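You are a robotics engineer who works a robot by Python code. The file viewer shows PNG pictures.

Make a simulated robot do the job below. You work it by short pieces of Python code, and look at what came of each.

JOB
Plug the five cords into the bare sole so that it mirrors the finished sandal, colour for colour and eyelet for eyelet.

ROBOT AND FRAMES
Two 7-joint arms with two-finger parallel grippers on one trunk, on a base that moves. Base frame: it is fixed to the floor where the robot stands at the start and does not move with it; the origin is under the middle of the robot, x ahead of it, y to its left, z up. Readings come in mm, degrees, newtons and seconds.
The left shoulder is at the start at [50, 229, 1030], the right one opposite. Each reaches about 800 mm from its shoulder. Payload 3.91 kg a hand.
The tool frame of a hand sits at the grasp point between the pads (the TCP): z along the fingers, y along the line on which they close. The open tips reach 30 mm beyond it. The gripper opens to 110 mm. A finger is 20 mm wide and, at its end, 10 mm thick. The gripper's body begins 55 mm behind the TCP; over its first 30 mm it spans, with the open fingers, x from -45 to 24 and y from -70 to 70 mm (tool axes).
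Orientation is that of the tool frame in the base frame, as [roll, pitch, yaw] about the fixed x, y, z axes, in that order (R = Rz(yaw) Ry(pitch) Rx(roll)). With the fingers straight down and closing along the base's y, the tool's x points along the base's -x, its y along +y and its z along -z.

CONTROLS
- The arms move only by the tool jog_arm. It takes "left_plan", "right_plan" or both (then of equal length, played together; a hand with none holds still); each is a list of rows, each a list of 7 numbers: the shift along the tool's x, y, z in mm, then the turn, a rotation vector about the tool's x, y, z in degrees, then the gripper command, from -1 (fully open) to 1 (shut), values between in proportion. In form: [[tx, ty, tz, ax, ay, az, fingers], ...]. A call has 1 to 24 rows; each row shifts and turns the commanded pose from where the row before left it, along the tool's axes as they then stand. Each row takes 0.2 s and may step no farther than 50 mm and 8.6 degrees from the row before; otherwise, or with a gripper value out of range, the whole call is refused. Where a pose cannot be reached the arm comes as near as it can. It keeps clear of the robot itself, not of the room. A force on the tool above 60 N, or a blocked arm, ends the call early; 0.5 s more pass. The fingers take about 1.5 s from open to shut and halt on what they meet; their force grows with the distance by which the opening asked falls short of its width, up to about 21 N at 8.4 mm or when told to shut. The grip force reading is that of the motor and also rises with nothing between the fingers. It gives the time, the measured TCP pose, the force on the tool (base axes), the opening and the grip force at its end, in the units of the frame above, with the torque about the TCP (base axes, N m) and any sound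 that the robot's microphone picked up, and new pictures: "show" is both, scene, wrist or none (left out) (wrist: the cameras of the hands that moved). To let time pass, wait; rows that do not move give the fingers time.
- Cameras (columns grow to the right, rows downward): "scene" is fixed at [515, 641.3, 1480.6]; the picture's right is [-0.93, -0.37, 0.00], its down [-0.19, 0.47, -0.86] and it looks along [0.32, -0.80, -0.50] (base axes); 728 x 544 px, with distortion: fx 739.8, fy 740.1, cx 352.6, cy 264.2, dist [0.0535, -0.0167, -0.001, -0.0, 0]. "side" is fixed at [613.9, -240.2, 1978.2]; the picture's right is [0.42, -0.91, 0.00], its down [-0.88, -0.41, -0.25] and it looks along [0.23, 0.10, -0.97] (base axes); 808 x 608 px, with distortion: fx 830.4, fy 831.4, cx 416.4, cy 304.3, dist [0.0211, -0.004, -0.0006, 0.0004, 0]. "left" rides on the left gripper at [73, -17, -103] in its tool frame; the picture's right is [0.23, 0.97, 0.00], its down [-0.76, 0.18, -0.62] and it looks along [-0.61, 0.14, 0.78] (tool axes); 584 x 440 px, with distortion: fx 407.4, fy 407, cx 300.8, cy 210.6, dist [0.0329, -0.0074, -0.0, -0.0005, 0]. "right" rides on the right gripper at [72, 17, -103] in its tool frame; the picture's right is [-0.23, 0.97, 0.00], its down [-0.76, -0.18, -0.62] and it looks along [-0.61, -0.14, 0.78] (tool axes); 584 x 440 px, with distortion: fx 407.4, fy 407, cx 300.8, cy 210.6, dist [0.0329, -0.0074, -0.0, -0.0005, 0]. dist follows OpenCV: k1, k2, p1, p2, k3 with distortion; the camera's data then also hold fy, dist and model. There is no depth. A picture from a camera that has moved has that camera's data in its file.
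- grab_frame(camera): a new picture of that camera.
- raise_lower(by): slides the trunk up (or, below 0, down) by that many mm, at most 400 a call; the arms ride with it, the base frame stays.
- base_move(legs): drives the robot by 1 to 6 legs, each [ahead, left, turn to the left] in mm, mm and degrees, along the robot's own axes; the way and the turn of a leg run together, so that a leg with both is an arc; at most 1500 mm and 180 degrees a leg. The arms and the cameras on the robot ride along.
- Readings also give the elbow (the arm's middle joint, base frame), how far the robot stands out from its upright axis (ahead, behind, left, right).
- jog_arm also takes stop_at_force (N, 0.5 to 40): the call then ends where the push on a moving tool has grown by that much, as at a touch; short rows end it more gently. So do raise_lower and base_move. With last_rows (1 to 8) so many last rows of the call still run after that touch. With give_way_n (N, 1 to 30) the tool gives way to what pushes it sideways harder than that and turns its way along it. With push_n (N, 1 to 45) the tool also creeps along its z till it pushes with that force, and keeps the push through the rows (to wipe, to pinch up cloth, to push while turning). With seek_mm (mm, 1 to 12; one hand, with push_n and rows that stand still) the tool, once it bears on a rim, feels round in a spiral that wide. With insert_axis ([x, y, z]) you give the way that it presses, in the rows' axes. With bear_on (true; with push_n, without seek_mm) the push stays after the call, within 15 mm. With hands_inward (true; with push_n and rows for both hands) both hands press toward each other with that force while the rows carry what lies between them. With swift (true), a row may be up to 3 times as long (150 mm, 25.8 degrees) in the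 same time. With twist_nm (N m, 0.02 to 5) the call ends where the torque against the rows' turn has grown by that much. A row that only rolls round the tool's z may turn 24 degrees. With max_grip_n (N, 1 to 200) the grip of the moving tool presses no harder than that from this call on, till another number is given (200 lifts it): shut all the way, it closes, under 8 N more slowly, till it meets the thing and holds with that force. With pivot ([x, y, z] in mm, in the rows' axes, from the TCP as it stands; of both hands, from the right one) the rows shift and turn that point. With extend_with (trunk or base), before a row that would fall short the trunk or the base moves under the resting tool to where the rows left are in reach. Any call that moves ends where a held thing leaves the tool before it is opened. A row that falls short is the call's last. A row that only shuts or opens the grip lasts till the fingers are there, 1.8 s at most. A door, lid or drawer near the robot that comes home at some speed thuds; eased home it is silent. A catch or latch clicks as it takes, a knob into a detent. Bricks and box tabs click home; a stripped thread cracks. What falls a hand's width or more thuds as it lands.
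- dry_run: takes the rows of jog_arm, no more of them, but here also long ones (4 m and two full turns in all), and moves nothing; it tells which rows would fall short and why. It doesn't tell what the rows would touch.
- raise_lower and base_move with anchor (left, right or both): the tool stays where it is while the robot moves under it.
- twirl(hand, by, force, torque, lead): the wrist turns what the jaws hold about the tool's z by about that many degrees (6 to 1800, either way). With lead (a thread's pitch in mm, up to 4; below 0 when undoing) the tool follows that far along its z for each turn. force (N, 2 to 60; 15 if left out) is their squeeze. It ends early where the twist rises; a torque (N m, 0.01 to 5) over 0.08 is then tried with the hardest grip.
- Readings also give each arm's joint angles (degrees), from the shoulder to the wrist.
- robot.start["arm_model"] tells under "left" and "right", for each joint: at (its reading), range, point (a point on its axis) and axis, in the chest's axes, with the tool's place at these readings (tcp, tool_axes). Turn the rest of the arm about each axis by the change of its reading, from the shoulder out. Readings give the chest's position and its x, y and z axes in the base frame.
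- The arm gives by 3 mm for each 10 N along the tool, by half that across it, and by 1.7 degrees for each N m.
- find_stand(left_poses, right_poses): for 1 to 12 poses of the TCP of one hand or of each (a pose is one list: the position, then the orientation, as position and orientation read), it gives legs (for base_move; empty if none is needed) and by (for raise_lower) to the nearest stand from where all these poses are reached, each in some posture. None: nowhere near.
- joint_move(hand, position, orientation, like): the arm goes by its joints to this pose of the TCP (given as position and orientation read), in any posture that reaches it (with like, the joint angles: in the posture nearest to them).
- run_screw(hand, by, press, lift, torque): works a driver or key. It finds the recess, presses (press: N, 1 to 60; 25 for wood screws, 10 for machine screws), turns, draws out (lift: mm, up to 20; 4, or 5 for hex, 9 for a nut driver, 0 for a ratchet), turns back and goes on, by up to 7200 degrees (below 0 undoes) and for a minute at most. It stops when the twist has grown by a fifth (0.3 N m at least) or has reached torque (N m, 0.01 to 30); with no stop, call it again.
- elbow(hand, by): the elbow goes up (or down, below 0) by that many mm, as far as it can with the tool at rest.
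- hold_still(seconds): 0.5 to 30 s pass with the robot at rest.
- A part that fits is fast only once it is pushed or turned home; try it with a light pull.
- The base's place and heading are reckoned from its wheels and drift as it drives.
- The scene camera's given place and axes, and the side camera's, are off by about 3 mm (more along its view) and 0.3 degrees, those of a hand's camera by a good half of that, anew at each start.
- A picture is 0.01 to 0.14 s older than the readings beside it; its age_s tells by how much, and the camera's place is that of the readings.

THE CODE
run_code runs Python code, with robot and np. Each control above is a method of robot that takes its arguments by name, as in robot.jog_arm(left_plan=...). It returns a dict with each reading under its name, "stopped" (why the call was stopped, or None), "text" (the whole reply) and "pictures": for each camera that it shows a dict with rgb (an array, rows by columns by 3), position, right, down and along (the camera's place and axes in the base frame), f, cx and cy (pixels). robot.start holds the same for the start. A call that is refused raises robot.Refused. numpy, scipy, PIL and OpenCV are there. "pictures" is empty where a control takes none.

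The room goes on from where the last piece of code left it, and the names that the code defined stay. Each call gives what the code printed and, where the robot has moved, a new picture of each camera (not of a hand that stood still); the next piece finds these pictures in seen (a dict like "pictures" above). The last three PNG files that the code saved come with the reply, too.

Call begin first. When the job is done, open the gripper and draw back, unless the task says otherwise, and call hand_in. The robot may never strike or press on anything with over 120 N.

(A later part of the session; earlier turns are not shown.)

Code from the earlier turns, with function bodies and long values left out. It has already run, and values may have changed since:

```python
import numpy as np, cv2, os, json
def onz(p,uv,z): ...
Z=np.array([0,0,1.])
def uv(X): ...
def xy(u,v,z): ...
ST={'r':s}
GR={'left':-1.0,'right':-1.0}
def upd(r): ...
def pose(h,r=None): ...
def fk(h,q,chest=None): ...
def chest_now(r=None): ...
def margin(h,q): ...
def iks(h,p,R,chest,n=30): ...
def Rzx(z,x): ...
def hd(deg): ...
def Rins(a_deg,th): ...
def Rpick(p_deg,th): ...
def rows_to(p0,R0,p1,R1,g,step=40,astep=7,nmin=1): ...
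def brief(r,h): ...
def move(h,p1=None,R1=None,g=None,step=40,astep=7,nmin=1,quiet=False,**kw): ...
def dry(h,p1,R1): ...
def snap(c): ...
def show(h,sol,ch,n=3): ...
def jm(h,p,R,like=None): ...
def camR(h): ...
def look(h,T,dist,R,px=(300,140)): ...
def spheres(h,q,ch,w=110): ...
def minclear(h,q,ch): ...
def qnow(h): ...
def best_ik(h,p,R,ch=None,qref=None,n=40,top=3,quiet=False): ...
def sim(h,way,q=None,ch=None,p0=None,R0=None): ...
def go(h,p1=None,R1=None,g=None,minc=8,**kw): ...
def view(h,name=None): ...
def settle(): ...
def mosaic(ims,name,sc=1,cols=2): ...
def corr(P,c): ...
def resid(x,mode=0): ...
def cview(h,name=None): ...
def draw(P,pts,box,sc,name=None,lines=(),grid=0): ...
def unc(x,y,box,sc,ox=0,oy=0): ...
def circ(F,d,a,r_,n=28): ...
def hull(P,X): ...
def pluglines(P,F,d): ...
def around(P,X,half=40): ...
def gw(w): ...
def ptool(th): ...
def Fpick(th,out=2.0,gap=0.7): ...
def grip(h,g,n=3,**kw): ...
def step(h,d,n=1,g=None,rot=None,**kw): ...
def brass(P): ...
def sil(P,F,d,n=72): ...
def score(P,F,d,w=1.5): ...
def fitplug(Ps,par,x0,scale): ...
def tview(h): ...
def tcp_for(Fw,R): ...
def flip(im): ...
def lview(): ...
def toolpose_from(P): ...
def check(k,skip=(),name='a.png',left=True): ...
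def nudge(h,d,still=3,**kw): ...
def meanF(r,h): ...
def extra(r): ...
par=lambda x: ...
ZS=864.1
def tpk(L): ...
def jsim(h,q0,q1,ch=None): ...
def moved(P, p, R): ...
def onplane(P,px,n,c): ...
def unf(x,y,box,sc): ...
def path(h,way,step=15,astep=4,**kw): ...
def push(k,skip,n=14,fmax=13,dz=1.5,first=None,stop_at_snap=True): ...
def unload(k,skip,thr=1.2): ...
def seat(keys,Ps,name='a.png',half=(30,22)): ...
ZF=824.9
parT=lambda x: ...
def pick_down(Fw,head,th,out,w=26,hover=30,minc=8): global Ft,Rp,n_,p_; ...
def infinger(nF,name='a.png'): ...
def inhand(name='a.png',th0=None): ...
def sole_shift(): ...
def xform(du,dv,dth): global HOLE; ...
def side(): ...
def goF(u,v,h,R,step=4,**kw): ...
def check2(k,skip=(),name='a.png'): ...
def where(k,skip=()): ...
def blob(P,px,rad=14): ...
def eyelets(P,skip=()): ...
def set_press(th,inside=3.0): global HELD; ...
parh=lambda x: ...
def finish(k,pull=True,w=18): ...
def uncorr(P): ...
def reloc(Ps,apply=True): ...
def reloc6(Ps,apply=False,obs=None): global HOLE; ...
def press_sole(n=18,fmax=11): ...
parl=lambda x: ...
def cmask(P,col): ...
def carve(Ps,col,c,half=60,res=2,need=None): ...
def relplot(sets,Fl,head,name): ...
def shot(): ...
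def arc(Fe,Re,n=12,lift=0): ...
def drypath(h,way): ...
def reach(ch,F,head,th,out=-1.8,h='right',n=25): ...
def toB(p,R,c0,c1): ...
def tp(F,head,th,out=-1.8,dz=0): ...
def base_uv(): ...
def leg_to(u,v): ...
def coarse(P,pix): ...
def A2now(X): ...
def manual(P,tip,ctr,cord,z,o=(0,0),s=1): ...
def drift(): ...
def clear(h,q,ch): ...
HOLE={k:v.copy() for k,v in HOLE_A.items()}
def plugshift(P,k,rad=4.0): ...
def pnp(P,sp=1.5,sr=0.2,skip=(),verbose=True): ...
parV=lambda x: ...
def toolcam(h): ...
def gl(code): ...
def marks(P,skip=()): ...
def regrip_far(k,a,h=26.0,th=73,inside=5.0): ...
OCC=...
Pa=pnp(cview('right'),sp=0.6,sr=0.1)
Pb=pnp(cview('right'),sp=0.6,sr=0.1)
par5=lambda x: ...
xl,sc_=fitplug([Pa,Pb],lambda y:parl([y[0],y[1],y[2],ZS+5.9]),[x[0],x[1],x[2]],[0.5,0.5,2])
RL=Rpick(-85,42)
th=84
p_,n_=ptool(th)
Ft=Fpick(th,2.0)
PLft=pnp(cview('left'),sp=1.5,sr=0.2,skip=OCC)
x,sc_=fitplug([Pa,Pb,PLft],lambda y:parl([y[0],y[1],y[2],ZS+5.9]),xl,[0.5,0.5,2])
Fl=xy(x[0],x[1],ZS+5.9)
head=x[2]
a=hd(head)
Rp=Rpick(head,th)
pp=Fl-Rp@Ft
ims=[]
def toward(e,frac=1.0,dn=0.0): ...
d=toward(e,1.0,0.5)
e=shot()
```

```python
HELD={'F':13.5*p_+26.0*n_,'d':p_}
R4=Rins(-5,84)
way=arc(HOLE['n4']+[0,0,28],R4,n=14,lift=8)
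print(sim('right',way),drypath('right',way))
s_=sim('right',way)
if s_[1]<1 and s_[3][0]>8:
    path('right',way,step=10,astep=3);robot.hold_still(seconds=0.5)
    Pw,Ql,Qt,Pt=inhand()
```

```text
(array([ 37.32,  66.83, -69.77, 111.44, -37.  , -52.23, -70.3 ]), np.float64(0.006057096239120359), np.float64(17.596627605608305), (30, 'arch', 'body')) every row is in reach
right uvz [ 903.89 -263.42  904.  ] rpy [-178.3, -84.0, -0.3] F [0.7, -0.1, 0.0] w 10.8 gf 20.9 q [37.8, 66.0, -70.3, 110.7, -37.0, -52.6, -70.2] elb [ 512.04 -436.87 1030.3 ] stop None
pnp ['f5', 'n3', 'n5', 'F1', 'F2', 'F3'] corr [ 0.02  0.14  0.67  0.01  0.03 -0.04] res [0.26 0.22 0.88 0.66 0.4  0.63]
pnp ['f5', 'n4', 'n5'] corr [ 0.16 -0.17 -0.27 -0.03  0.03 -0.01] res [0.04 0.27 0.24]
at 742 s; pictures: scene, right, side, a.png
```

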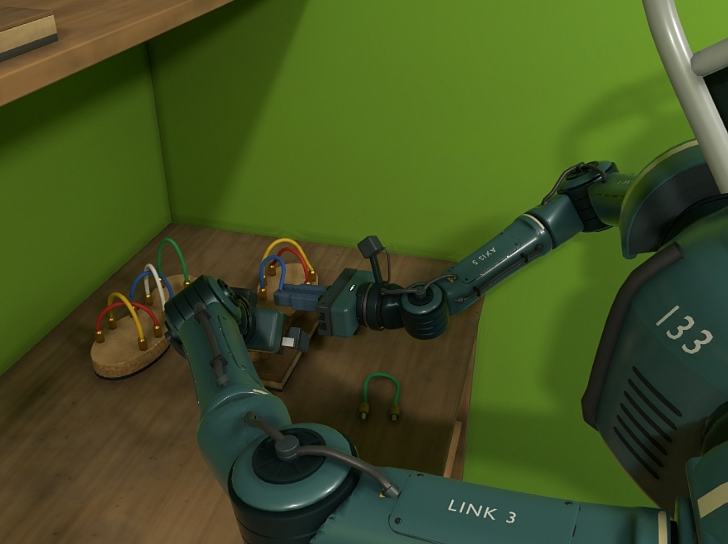

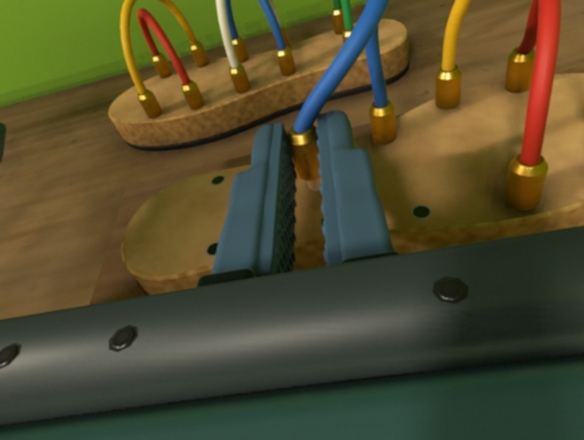

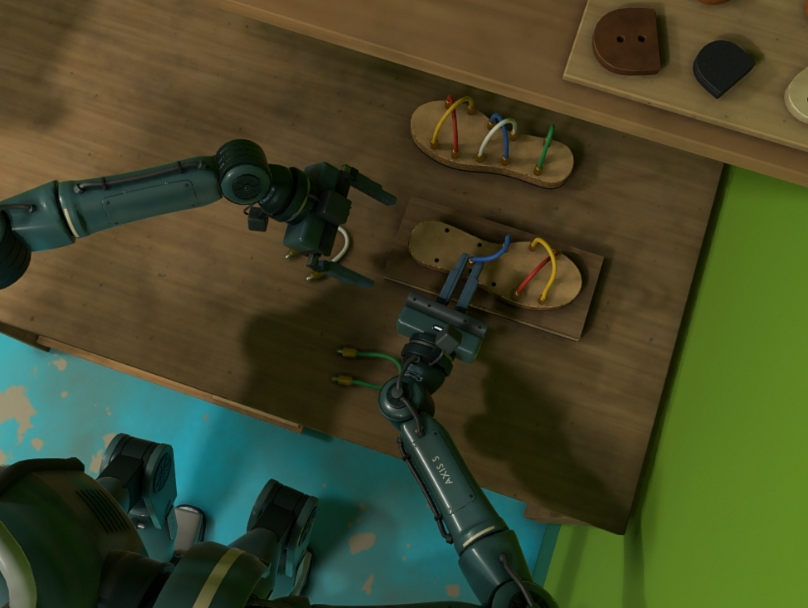

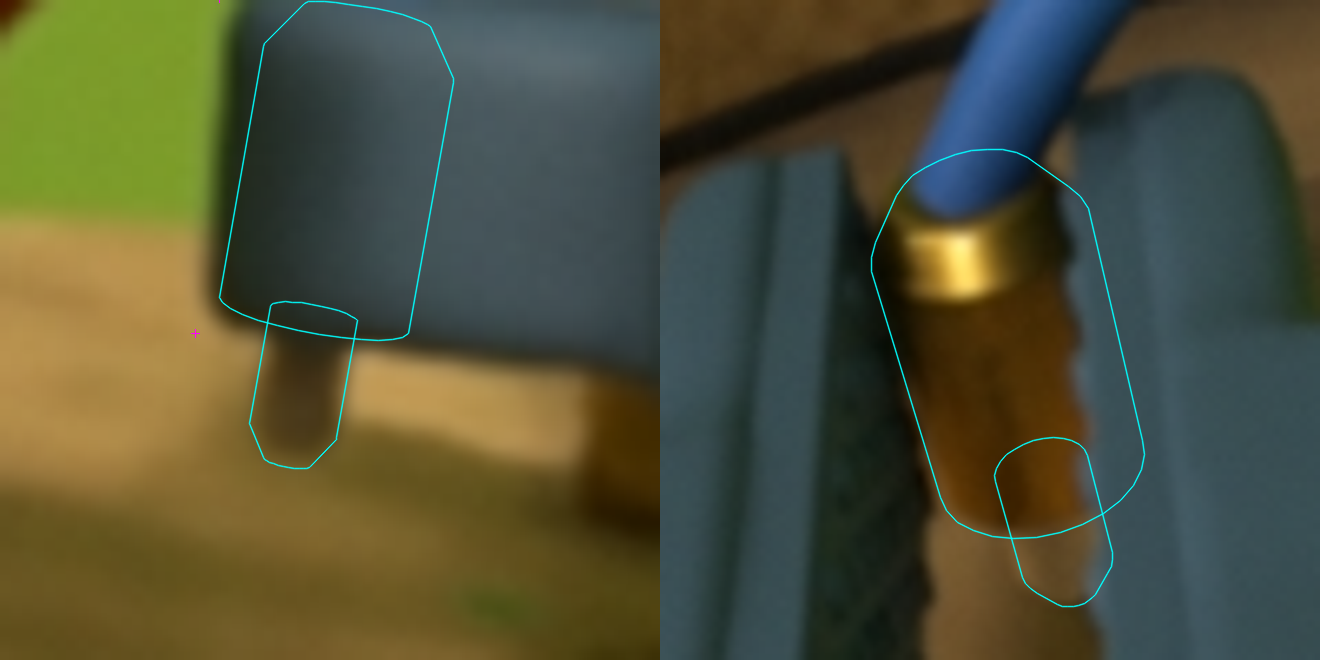

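```python
HELD={'F':13.0*p_+26.0*n_,'d':p_}
e,P=where('n4',OCC);print(uv(e))
r=nudge('right',-e+[0,0,9.5+6])
PLft=pnp(cview('left'),sp=0.8,sr=0.15,skip=OCC+('n4',))
e=check('n4',OCC);print(clear('right',qnow('right'),chest_now()))
```

```text
[ 3.07  1.05 25.85]
pnp ['f5', 'n5'] corr [ 0.11 -0.09 -0.23  0.01  0.02  0.03] res [0.11 0.11]
pnp ['f5', 'n3', 'n5', 'N2', 'F2', 'F3'] corr [-0.13 -1.01  0.77  0.06 -0.   -0.01] res [0.14 0.14 0.04 0.54 0.15 0.7 ]
tip-hole uvz: by camera [-0.06  0.11  7.04] by reading [-1.11 -0.13  6.89] axis [-0.  0. -1.]
{'wall': (64, 'elbow'), 'back': (419, 'body'), 'table': (37, 'body'), 'shelf': (326, 'cam'), 'sole': (34, 'body'), 'arch': (64, 'body'), 'sandal': (233, 'body')}
at 742 s; pictures: scene, right, side, a.png
```

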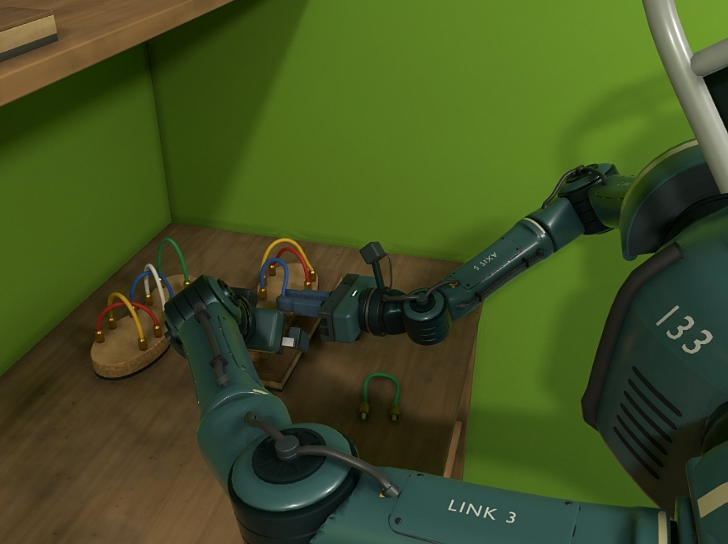

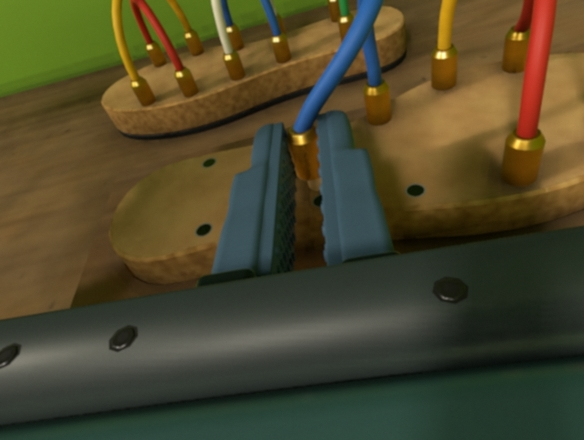

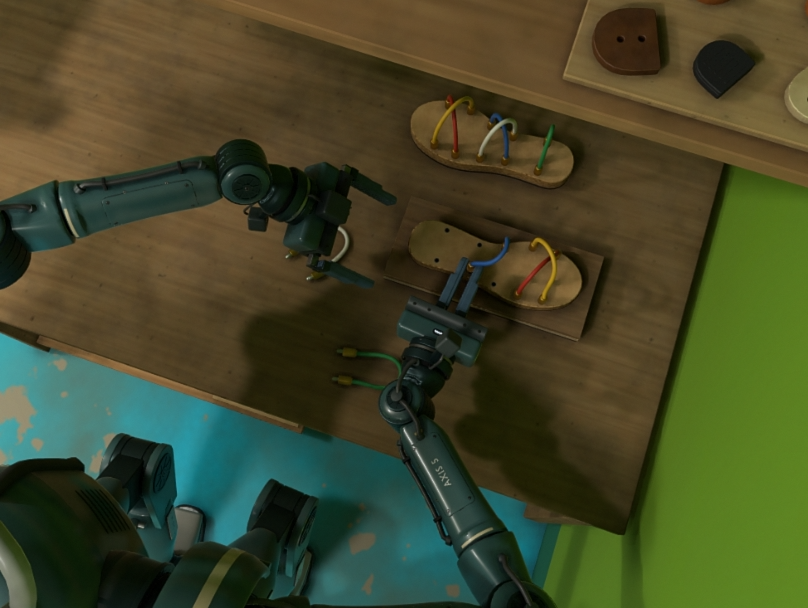

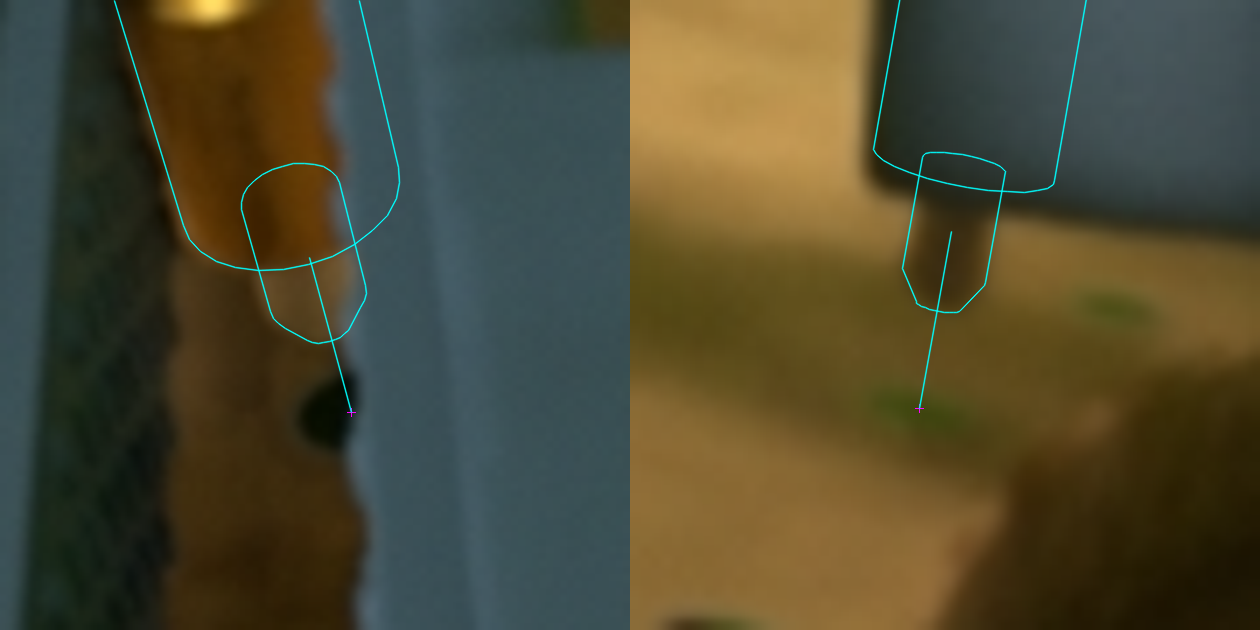

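```python
got=push('n4',OCC,n=14,fmax=8.5,first=xy(0.0,0.0,-5))
e=check('n4',OCC)
```

```text
0 F-hole [-0.99 -0.15 11.3 ] force [ 0.01 -0.1  -0.11] 10.8 20.2 [] 
1 F-hole [-0.54 -0.19  9.4 ] force [ 0.97 -0.04  0.28] 10.8 21.1 [] 
2 F-hole [-0.48 -0.23  8.47] force [-0.51 -0.05  1.31] 10.8 20.8 [] 
3 F-hole [-0.49 -0.15  7.64] force [0.04 0.36 2.66] 10.8 20.8 [] 
4 F-hole [-0.43 -0.12  6.69] force [-2.54 -0.75  4.61] 10.8 21.3 [] 
5 F-hole [-0.51 -0.19  6.46] force [-0.98 -0.15  5.3 ] 10.8 20.8 [] 
6 F-hole [-0.55 -0.16  5.65] force [-0.96 -0.25  6.83] 10.8 21.1 [] 
7 F-hole [-0.57 -0.15  5.2 ] force [-0.88 -0.66  8.3 ] 10.8 21.0 [] 
8 F-hole [-0.56 -0.08  4.55] force [-1.81 -0.54 10.42] 10.8 21.4 [] 
pnp ['f5', 'n3', 'n5', 'N2', 'F2', 'F3'] corr [ 0.32 -0.68  0.4   0.05  0.02 -0.08] res [0.04 0.12 0.1  0.23 0.24 1.09]
tip-hole uvz: by camera [-0.41 -0.08 -4.96] by reading [-1.68  0.23 -6.06] axis [ 0.02 -0.   -1.  ]
at 751 s; pictures: scene, right, side, a.png
```

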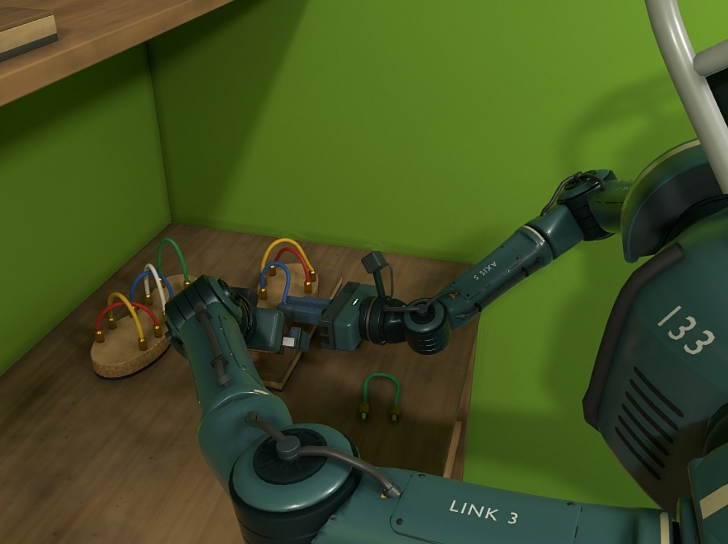

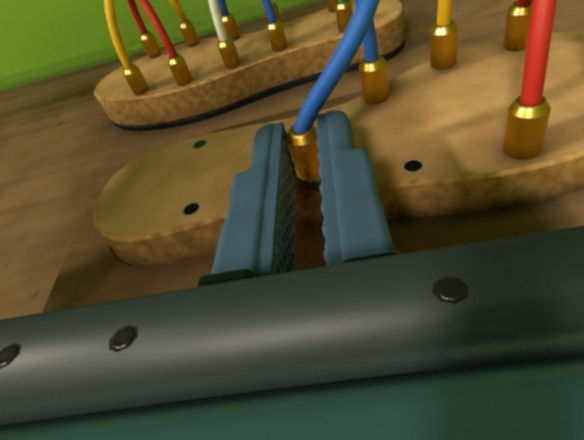

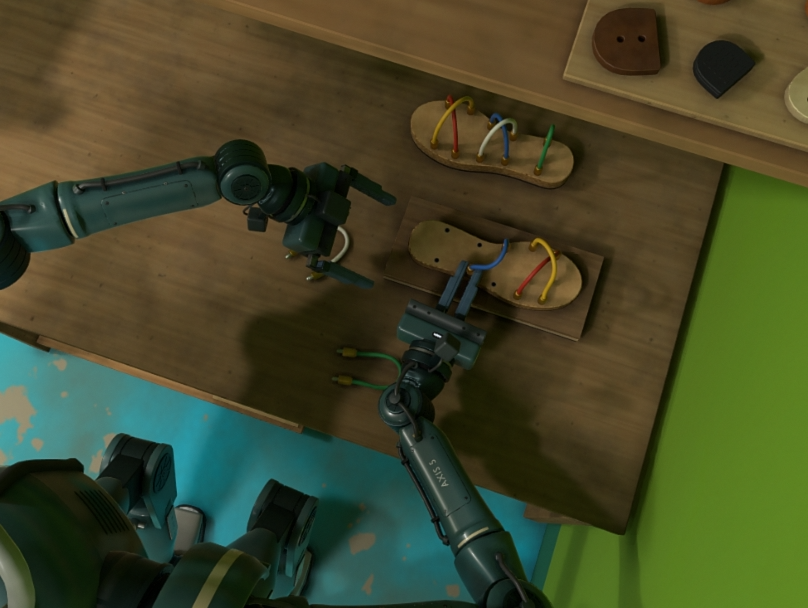

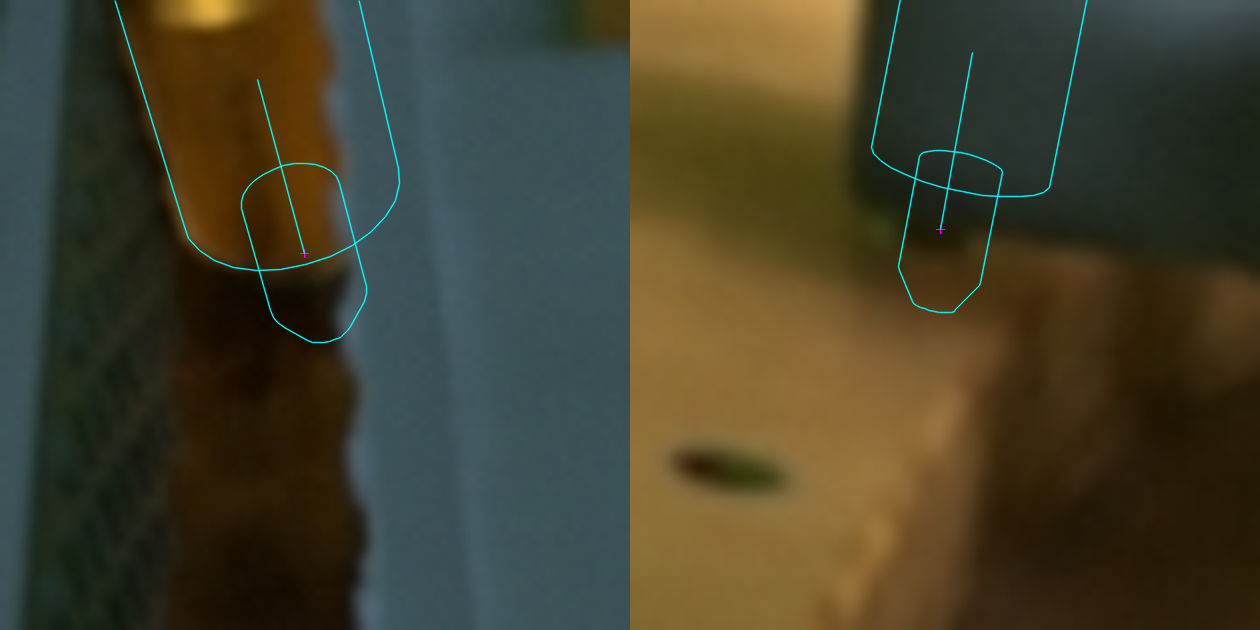

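```python
def regrip(k,a_,h=26.0,th=80,inside=5.5,between=None):
    unload(k,OCC,1.5)
    grip('right',gw(17.5),3)
    nudge('right',[0,0,10])
    if between: between()
    set_press(th,inside);Rq=Rins(a_,th);c_=uv(HOLE[k])
    path('right',arc(HOLE[k]+[0,0,h+0.5],Rq,n=5),step=3,astep=2)
    for i in range(2):
        e,P=where(k,OCC);print(uv(e),P['marks'])
        if np.linalg.norm(e-[0,0,h])<1.0: break
        r=nudge('right',-e+[0,0,h])
    e,P=where(k,OCC);print(uv(e),P['marks'],uv(ST['r']['right_force']))
    PL_=pnp(cview('left'),sp=0.8,sr=0.15,skip=OCC+(k,),verbose=False)
    mosaic([draw(P,[],around(P,HOLE[k]+[0,0,18],60),5,lines=pluglines(P,HOLE[k]+[0,0,4.5],-Z)),flip(draw(PL_,[],around(PL_,HOLE[k]+[0,0,18],40),7.5,lines=pluglines(PL_,HOLE[k]+[0,0,4.5],-Z)))],'a.png',cols=2)
regrip('n4',-25,between=lambda:go('left',pose('left')[0]+xy(10,50,5),RL,step=15))
```

```text
up [-0.54 -0.07  4.51] [-0.77 -1.01  8.78] []
up [-0.51 -0.07  4.51] [-0.35 -0.32  5.4 ] []
up [-0.41 -0.11  4.46] [ 0.51 -0.26  1.5 ] []
up [-0.43 -0.12  4.56] [ 0.14  0.08 -1.47] []
right uvz [ 901.01 -262.18  883.7 ] rpy [-177.7, -84.2, -1.0] F [-0.1, 0.0, 0.0] w 17.6 gf 0.1 q [35.5, 64.6, -70.6, 108.4, -41.0, -52.7, -67.2] elb [ 511.45 -435.8  1023.3 ] stop None
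left uvz [920.75 -69.48 934.8 ] rpy [179.9, 47.9, 101.2] F [0.1, 0.2, 0.3] w 110.2 gf 0.1 q [80.1, 3.7, -88.1, 57.5, 113.4, -47.4, -46.1] elb [ 713.25  297.37 1088.  ] stop None
right uvz [ 908.66 -256.91  903.8 ] rpy [-179.3, -80.2, -19.1] F [0.4, -0.4, 0.5] w 17.6 gf 0.0 q [41.2, 55.0, -69.3, 109.9, -24.1, -77.2, -81.7] elb [ 551.62 -403.94  999.4 ] stop None
[ 1.74 -1.03 25.41] ['f5', 'n3', 'F1', 'N2', 'F2', 'N1']
[ 0.46 -0.03 26.58] ['f5', 'n3', 'F1', 'N2', 'F2', 'N1']
[ 0.41 -0.02 26.65] ['f5', 'n3', 'F1', 'N2', 'F2', 'N1'] [-0.13  0.62 -0.7 ]
at 762 s; pictures: scene, right, left, side, a.png
```

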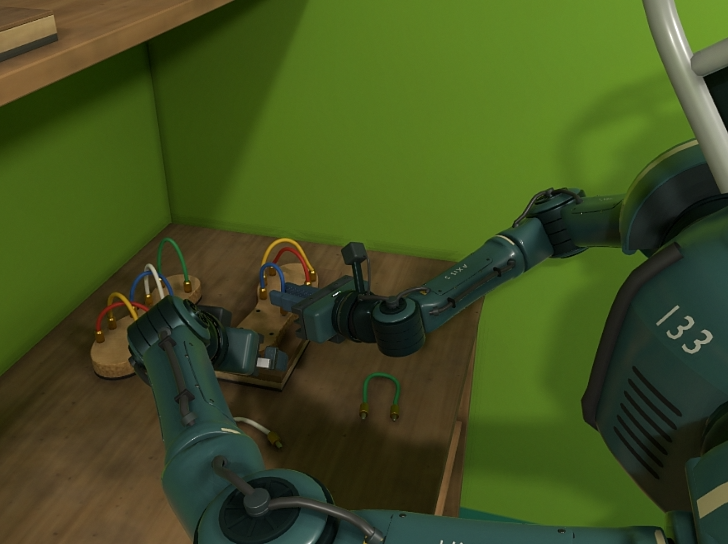

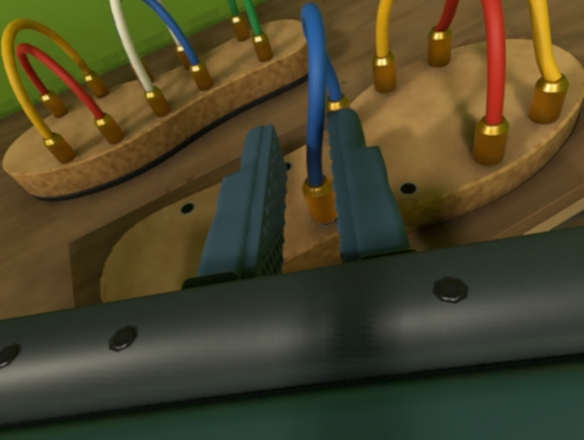

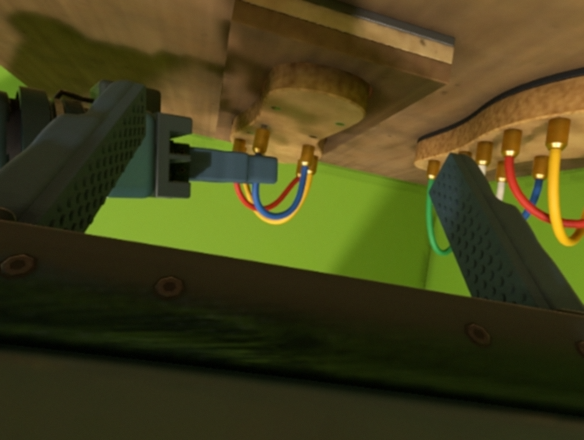

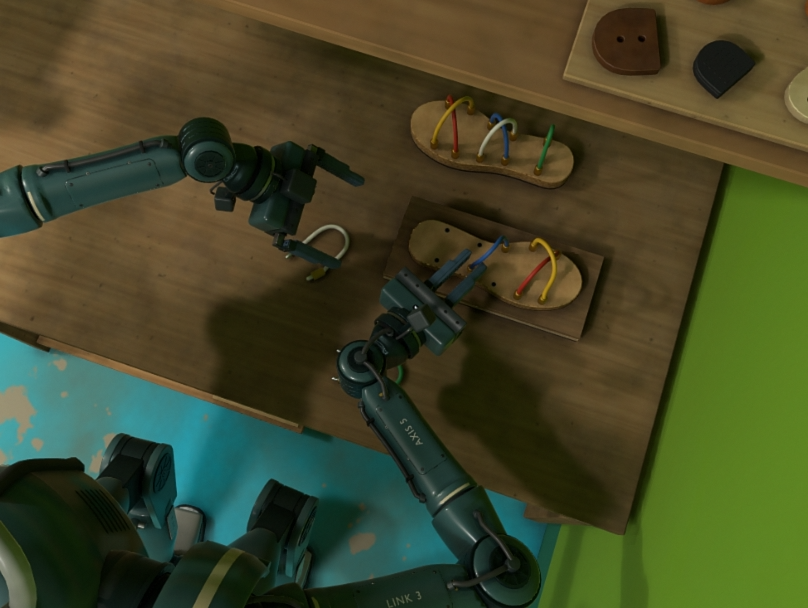

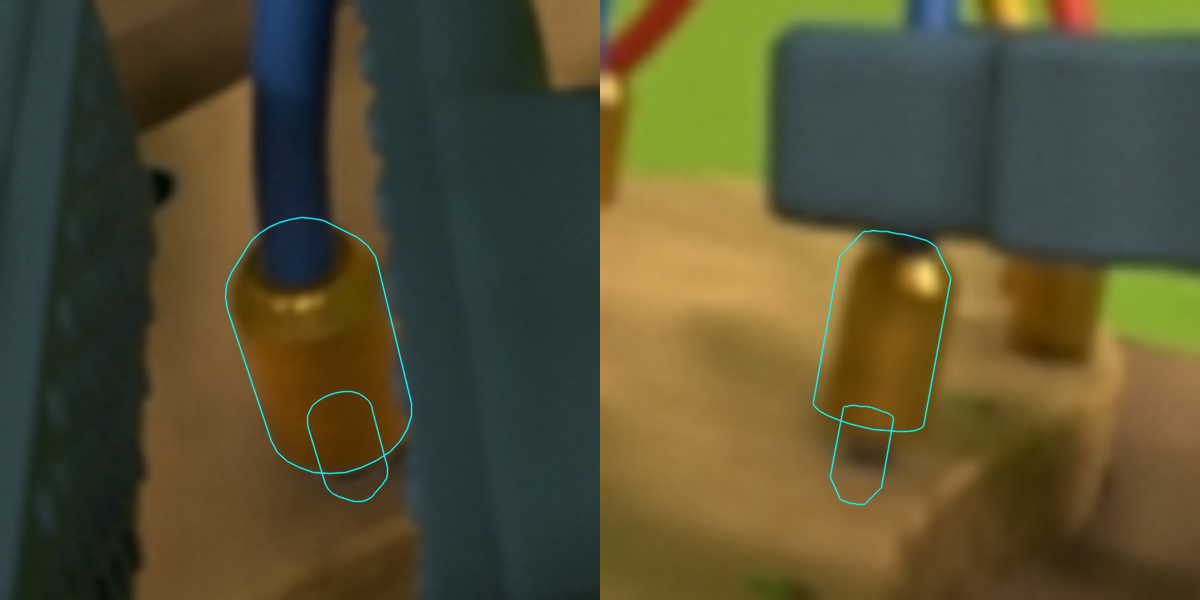

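```python
r=grip('right',gw(2.5),4)
got=push('n4',OCC,n=16,fmax=18)
print(got)
if got:
    finish('n4',pull=False);OCC=OCC+('n4',)
    p,R=pose('right');go('right',p-hd(-25)*35+[0,0,8],R,step=6);robot.hold_still(seconds=0.5)
    P=pnp(cview('right'),sp=0.6,sr=0.1);PLft=pnp(cview('left'),sp=0.8,sr=0.15)
    seat(['n4','f3'],[P,PLft])
```

```text
right uvz [ 906.59 -258.29  906.1 ] rpy [-179.4, -80.2, -19.0] F [0.2, -0.5, -0.5] w 5.2 gf 7.3 q [41.2, 55.1, -69.3, 110.3, -24.1, -77.5, -81.8] elb [ 549.12 -406.47  999.6 ] stop None
0 F-hole [ 0.32 -0.4  25.78] force [-0.33 -0.14  1.67] 5.2 7.2 [] 
1 F-hole [ 0.39 -0.24 25.08] force [ 0.34 -0.3   3.26] 5.2 7.1 [] 
2 F-hole [ 0.56 -0.33 23.85] force [ 0.76 -0.35  3.99] 5.2 7.9 [] 
3 F-hole [ 0.9  -0.31 23.28] force [ 0.31 -0.35  4.94] 5.2 7.5 [] 
4 F-hole [ 1.15 -0.16 23.2 ] force [ 0.64 -0.62  6.63] 5.2 6.3 [] 
5 F-hole [ 0.76 -0.11 23.01] force [ 0.58 -0.1   9.76] 5.2 6.9 [] 
6 F-hole [ 0.76  0.19 22.74] force [ 0.4  -0.5  11.65] 5.2 7.3 [] 
7 F-hole [ 0.46  0.14 22.55] force [ 0.07 -0.09 12.52] 5.2 7.3 [] 
8 F-hole [ 0.96  0.4  22.06] force [ 0.55 -0.85 13.64] 5.2 7.2 [] 
9 F-hole [ 1.25 -0.38 18.64] force [ 1.65 -0.93 11.73] 5.2 7.3 ['heard: snap'] 
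True
0 F-hole [ 1.5  -0.43 18.52] force [ 1.8  -1.14 13.41] 5.2 7.6 [] 
11.2  8.1  5.3  2.4  0.5  
right uvz [ 907.37 -255.86  898.7 ] rpy [-179.5, -80.1, -18.9] F [-0.7, 0.1, 0.4] w 18.1 gf 0.1 q [40.6, 54.5, -69.4, 109.5, -24.9, -77.2, -81.3] elb [ 550.37 -404.3   997.8 ] stop None
right uvz [ 876.   -241.42  906.4 ] rpy [-179.5, -80.1, -18.9] F [-0.6, 0.1, 0.6] w 18.1 gf 0.0 q [38.5, 55.7, -69.8, 116.7, -26.2, -83.1, -82.2] elb [ 543.89 -408.19  995.8 ] stop None
pnp ['f4', 'f5', 'n3', 'F1', 'N2', 'N1'] corr [ 0.19  0.5   0.25 -0.04  0.03 -0.06] res [0.12 0.14 0.05 0.33 0.08 0.34]
pnp ['f4', 'F3', 'N4'] corr [ 0.28  0.34  0.15 -0.1   0.07 -0.01] res [0.22 0.73 0.89]
n4 offset [ 0.1  -0.1   0.44] tilt [ 6.25 -2.48] score 44
f3 offset [-1.13  1.22 -1.15] tilt [-9.12  8.19] score 40
at 781 s; pictures: scene, right, side, a.png
```

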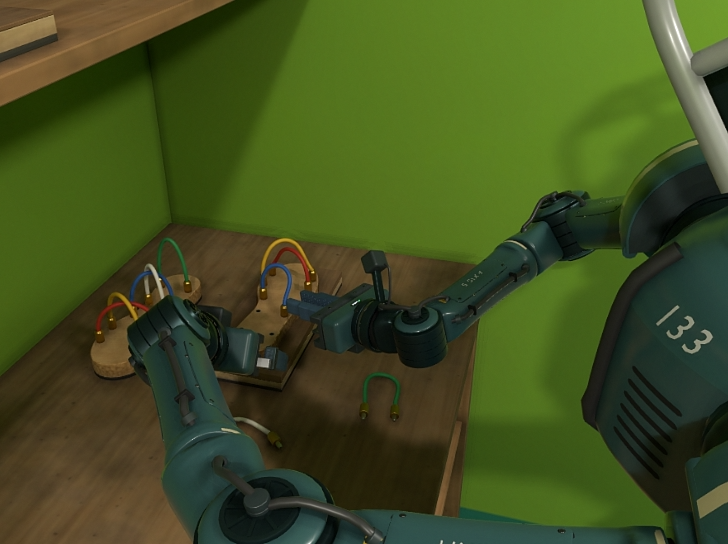

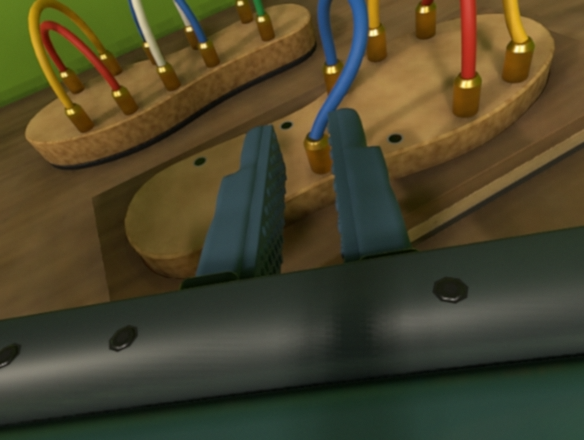

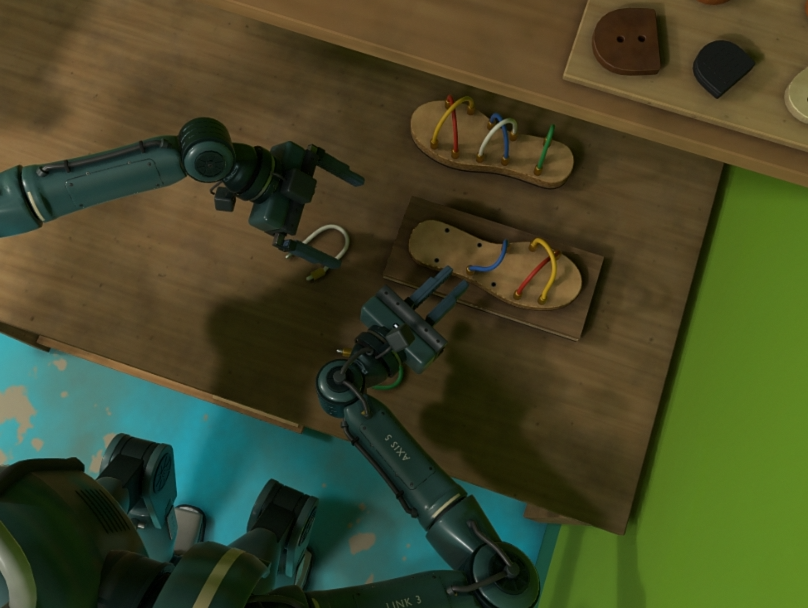

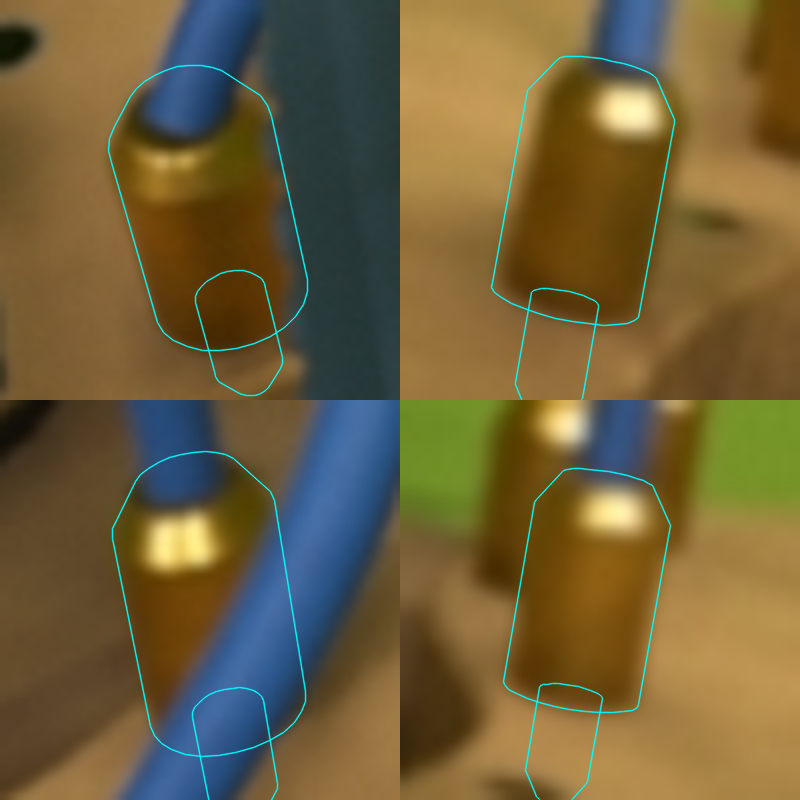

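```python
Sd=side()
Xc=carve([P,PLft,Sd],'blue',HOLE['n4']+xy(23,-18,0),need=3);Xu=np.array([uv(x) for x in Xc]);print(len(Xu))
for z0 in range(20,90,8):
    m=(Xu[:,2]-ZS>=z0)&(Xu[:,2]-ZS<z0+8)
    if m.any(): print(z0,Xu[m].min(0)[:2].round(0),Xu[m].max(0)[:2].round(0))
ARCH=[(905,992,-385,-335,942),(915,980,-312,-262,940)]
ch=chest_now();Ft66=Fpick(66,-1.8)
def ins(u,v,h,a_,th=66): R=Rins(a_,th);return (xy(u,v,ZS+h)-R@Ft66,R)
for a_ in (-70,-80,-90):
    for (u,v,h) in [(970,-195,85),(969,-266,5)]:
        p,R=ins(u,v,h,a_);sol=[q for q in iks('right',p,R,ch,30) if q[5]<0 and q[0]>50 and q[0]<125 and q[2]<0]
        print(a_,(u,v,h),[(q.round(0),round(margin('right',q)),uv(fk('right',q,ch)[2][3]).round(0)) for q in sol[:1]])
print('white',uv(onz(Sd,(294,251),ZF)),uv(onz(Sd,(316,274),ZF)))
```

```text
4
20 [ 975. -304.] [ 975. -304.]
28 [ 925. -278.] [ 925. -276.]
36 [ 923. -288.] [ 923. -288.]
-70 (970, -195, 85) []
-70 (969, -266, 5) [(array([  88.,   21., -123.,   69.,   46.,  -98.,  -50.]), 17, array([ 711., -252., 1121.]))]
-80 (970, -195, 85) [(array([  51.,  -14.,   -9.,   57.,  -71., -104., -105.]), 9, array([658., -82., 966.]))]
-80 (969, -266, 5) [(array([  53.,   12.,  -48.,   56.,  -23., -109.,  -84.]), 6, array([ 668., -209.,  968.]))]
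-90 (970, -195, 85) [(array([  95.,   -3., -137.,   39.,   79., -106.,  -55.]), 9, array([ 722., -129., 1152.]))]
-90 (969, -266, 5) [(array([  82.,    7., -122.,   38.,   57., -103.,  -54.]), 12, array([ 720., -181., 1089.]))]
white [884.27 -17.28 824.9 ] [861.54 -59.64 824.9 ]
at 781 s; pictures: none, as the robot has not moved
```

```python
for w_ in [(xy(880,20,1010),RL),(xy(790,170,1100),Rpick(-60,60)),(xy(730,230,1120),Rpick(-60,70))]: go('left',*w_,step=25)
Fw0=xy(884.5,-19,ZF)+9*hd(150)
pW,RW=tp(Fw0,150,66)
way=[(xy(850,-220,985),Rins(-25,70)),(xy(840,-130,985),Rins(-30,25)),(pW+[0,0,110]-15*hd(150),RW),(pW+[0,0,50]-8*hd(150),RW),(pW,RW)]
for i in range(1,len(way)+1):
    s_=sim('right',way[:i]);print(s_,uv(fk('right',s_[0],chest_now())[2][3]).round(0))
print(drypath('right',way))
```

```text
left uvz [ 881.08   18.68 1007.8 ] rpy [-179.8, 48.0, 101.9] F [0.2, 0.3, 0.3] w 110.2 gf 0.1 q [88.5, 23.9, -88.9, 83.8, 114.3, -48.4, -35.5] elb [ 694.69  407.48 1130.7 ] stop None
left uvz [ 785.87  170.63 1101.1 ] rpy [179.8, 30.3, 126.7] F [-0.4, 1.1, -0.5] w 110.2 gf 0.0 q [116.4, 49.1, -96.8, 116.3, 107.6, -64.1, 6.9] elb [ 600.03  519.21 1235.4 ] stop None
left uvz [ 731.24  230.   1118.4 ] rpy [-179.7, 20.1, 126.6] F [0.5, 0.9, 0.0] w 110.2 gf 0.1 q [122.0, 57.1, -94.3, 121.6, 115.2, -80.0, 5.2] elb [ 557.83  543.65 1235.7 ] stop None
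(array([ 46.71,  57.59, -61.72, 131.22,  -3.2 , -94.72, -95.51]), np.float64(0.02085688558968199), np.float64(12.782023636190274), (71, 'sole', 'body')) [ 557. -414. 1022.]
(array([  66.94,   39.72,  -58.8 ,  114.46,   52.79, -113.  ,  -91.4 ]), np.float64(0.02085688558968199), np.float64(2.0), (71, 'sole', 'body')) [ 651. -345. 1051.]
(array([  76.12,   13.09,  -57.7 ,   51.57,   83.68, -113.  , -110.63]), np.float64(0.05640498817922352), np.float64(2.0), (71, 'sole', 'body')) [ 715. -212. 1077.]
(array([  70.44,   13.44,  -59.52,   52.37,   81.42, -107.48, -112.43]), np.float64(0.05640498817922352), np.float64(2.0), (71, 'sole', 'body')) [ 707. -214. 1047.]
(array([  66.09,   12.97,  -61.13,   51.42,   79.44, -102.65, -114.35]), np.float64(0.05640498817922352), np.float64(2.0), (66, 'sole', 'cam')) [ 699. -211. 1024.]
every row is in reach
at 785 s; pictures: scene, left, side
```

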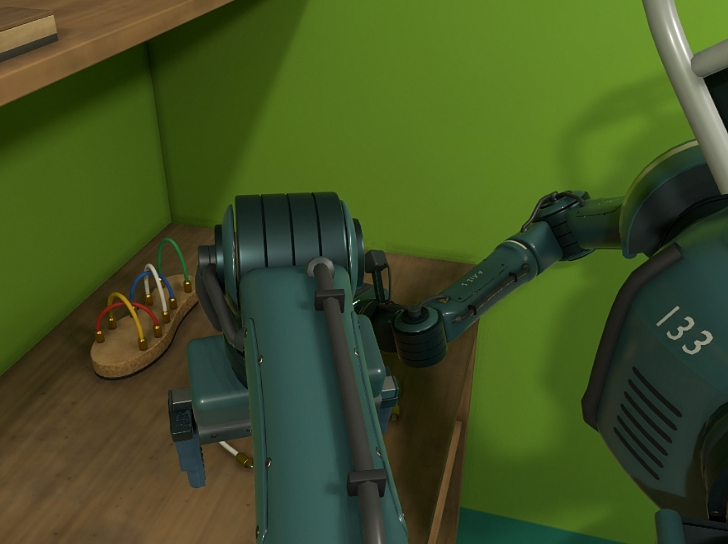

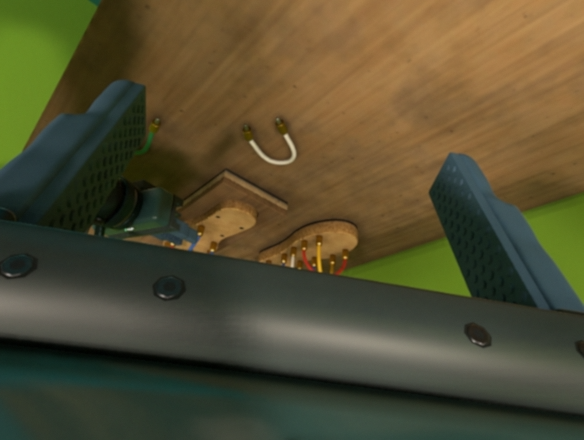

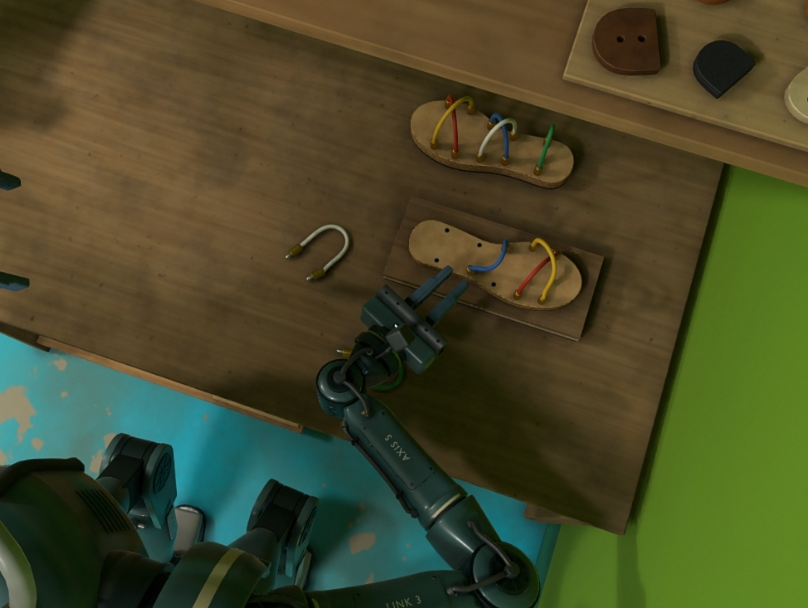

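```python
GR['right']=gw(40)
go('right',xy(850,-220,965),Rins(-25,55),step=20)
r=upd(robot.elbow(hand='right',by=90));brief(r,'right')
way=[(xy(840,-130,965),Rins(-30,20)),(pW+[0,0,95]-15*hd(150),RW),(pW+[0,0,48]-6*hd(150),RW)]
s_=sim('right',way);print(s_,drypath('right',way))
path('right',way,step=20,astep=5);robot.hold_still(seconds=0.5)
P1=cview('right');F0=uv(Fw0)
x,sc_=fitplug([P1],parT,[F0[0],F0[1],150],[0.7,0.7,1.5]);print(x,sc_)
draw(P1,[],(230,0,400,130),6,'a.png',lines=pluglines(P1,*parT(x)))
```

```text
right uvz [ 849.8  -218.71  965.9 ] rpy [-179.9, -55.1, -18.7] F [0.7, -0.6, -0.3] w 40.3 gf 0.1 q [48.8, 57.0, -57.5, 128.5, 15.6, -95.5, -98.5] elb [ 561.73 -415.86 1025.8 ] stop None
right uvz [ 850.03 -218.53  965.4 ] rpy [179.6, -55.0, -18.3] F [0.1, -0.3, -0.2] w 40.3 gf 0.1 q [83.0, 60.9, -96.9, 128.2, 24.4, -89.1, -81.1] elb [ 582.75 -423.09 1119.6 ] stop None
(array([  77.95,   16.19,  -78.93,   52.45,   98.3 ,  -98.44, -112.31]), np.float64(0.05617056795415184), np.float64(12.004116273220646), (82, 'sandal', 'cam')) every row is in reach
right uvz [897.46 -27.47 898.6 ] rpy [-179.8, 23.9, -23.2] F [-1.0, 0.0, 0.0] w 40.3 gf 0.2 q [78.2, 16.8, -79.2, 53.4, 98.7, -98.3, -112.1] elb [ 712.74 -230.06 1084.9 ] stop None
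[872.83  -9.3  148.66] 42.835288584521145
at 793 s; pictures: scene, right, side, a.png
```

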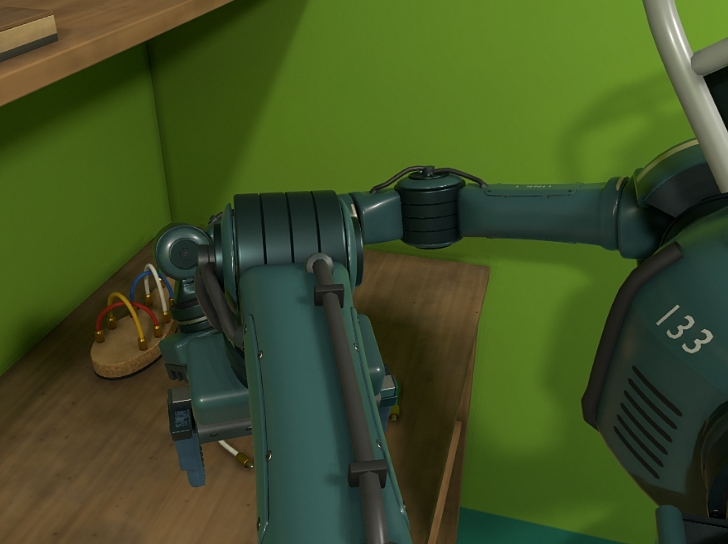

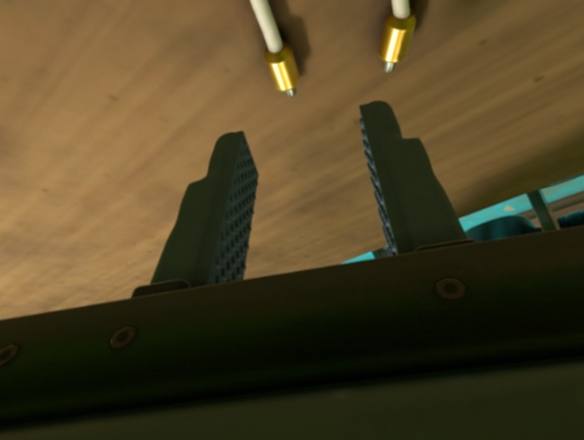

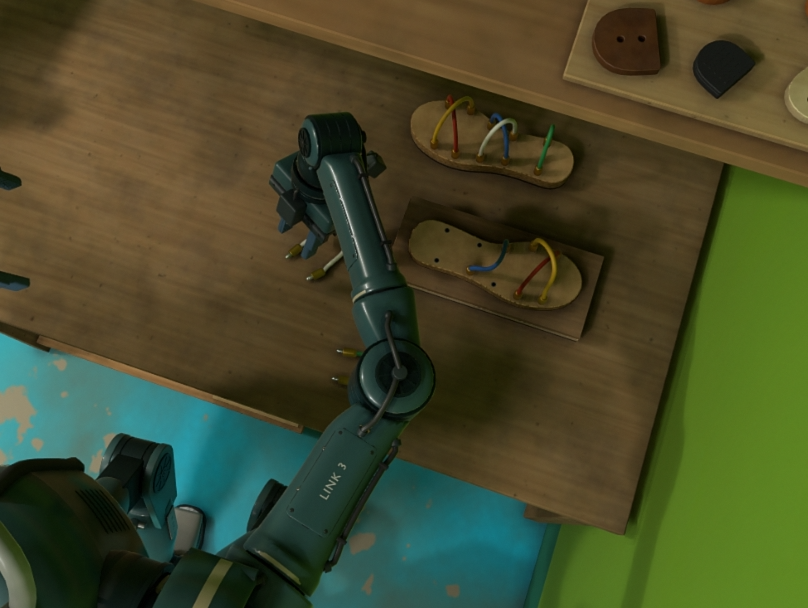

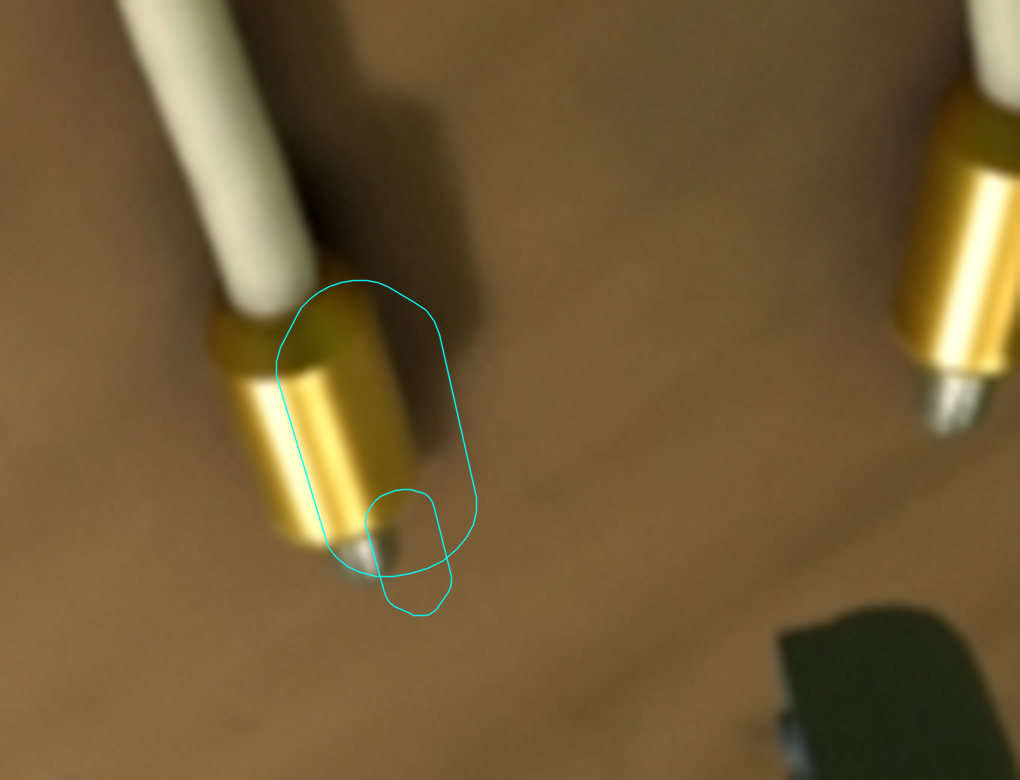

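```python
Fw1,hw=manual(P1,(368,558),(312,405),(215,130),ZF,(230,0),6)
im1=draw(P1,[],(250,30,320,110),8,lines=pluglines(P1,Fw1,hd(hw)))
th=66;p_,n_=ptool(th);Ft=Fpick(th,-1.8);Rp=Rpick(hw,th);pp=Fw1-Rp@Ft
go('right',pp+[0,0,25],Rp,g=gw(26));grip('right',gw(26),3)
go('right',pp+[0,0,5],Rp,step=6)
r=step('right',[0,0,-8],10,stop_at_force=2.5)
r=nudge('right',[0,0,0.0]);print(meanF(r,'right'),uv(pose('right')[0]),uv(pp))
nF=n_@np.array([10,0,30])-5.8;Pt=tview('right')
mosaic([im1,draw(Pt,[],(260,95,350,195),6.4,lines=pluglines(Pt,19.5*p_+nF*n_,p_))],'a.png')
```

```text
tip [870.98  -4.55 824.9 ] ctr [885.18 -12.16 824.9 ] cord [905.84 -23.5  824.9 ] head 151.46799713533036 tip-ctr 16.108433145074763
right uvz [895.33 -17.87 878.8 ] rpy [-179.8, 23.9, -22.0] F [-0.4, -0.2, 0.4] w 26.3 gf 0.0 q [76.2, 14.8, -79.7, 51.7, 97.4, -96.8, -113.7] elb [ 711.83 -219.49 1071.3 ] stop None
right uvz [895.23 -17.86 878.9 ] rpy [-180.0, 24.1, -22.1] F [-0.4, -0.3, -0.1] w 26.3 gf 0.0 q [76.2, 14.8, -79.7, 51.7, 97.4, -96.8, -113.7] elb [ 711.95 -220.21 1073.6 ] stop None
right uvz [894.16 -15.82 853.3 ] rpy [-180.0, 24.1, -22.1] F [0.2, -0.9, 0.2] w 26.3 gf 0.1 q [74.1, 14.0, -80.0, 50.1, 96.1, -94.9, -115.0] elb [ 709.06 -213.74 1061.8 ] stop None
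right uvz [894.47 -16.56 851.1 ] rpy [-180.0, 24.1, -22.1] F [0.3, -1.3, 0.6] w 26.3 gf 0.1 q [73.9, 13.8, -80.0, 49.8, 95.9, -94.8, -115.3] elb [ 710.56 -213.81 1058.6 ] stop stopped in row 6 (right hand): the force on the tool changed by as much as was asked; the commanded pose now lies on the row's line, as far along as the tool got
[0.18 0.37 0.1 ] [894.45 -16.76 851.1 ] [894.44 -17.2  851.07]
at 798 s; pictures: scene, right, side, a.png
```

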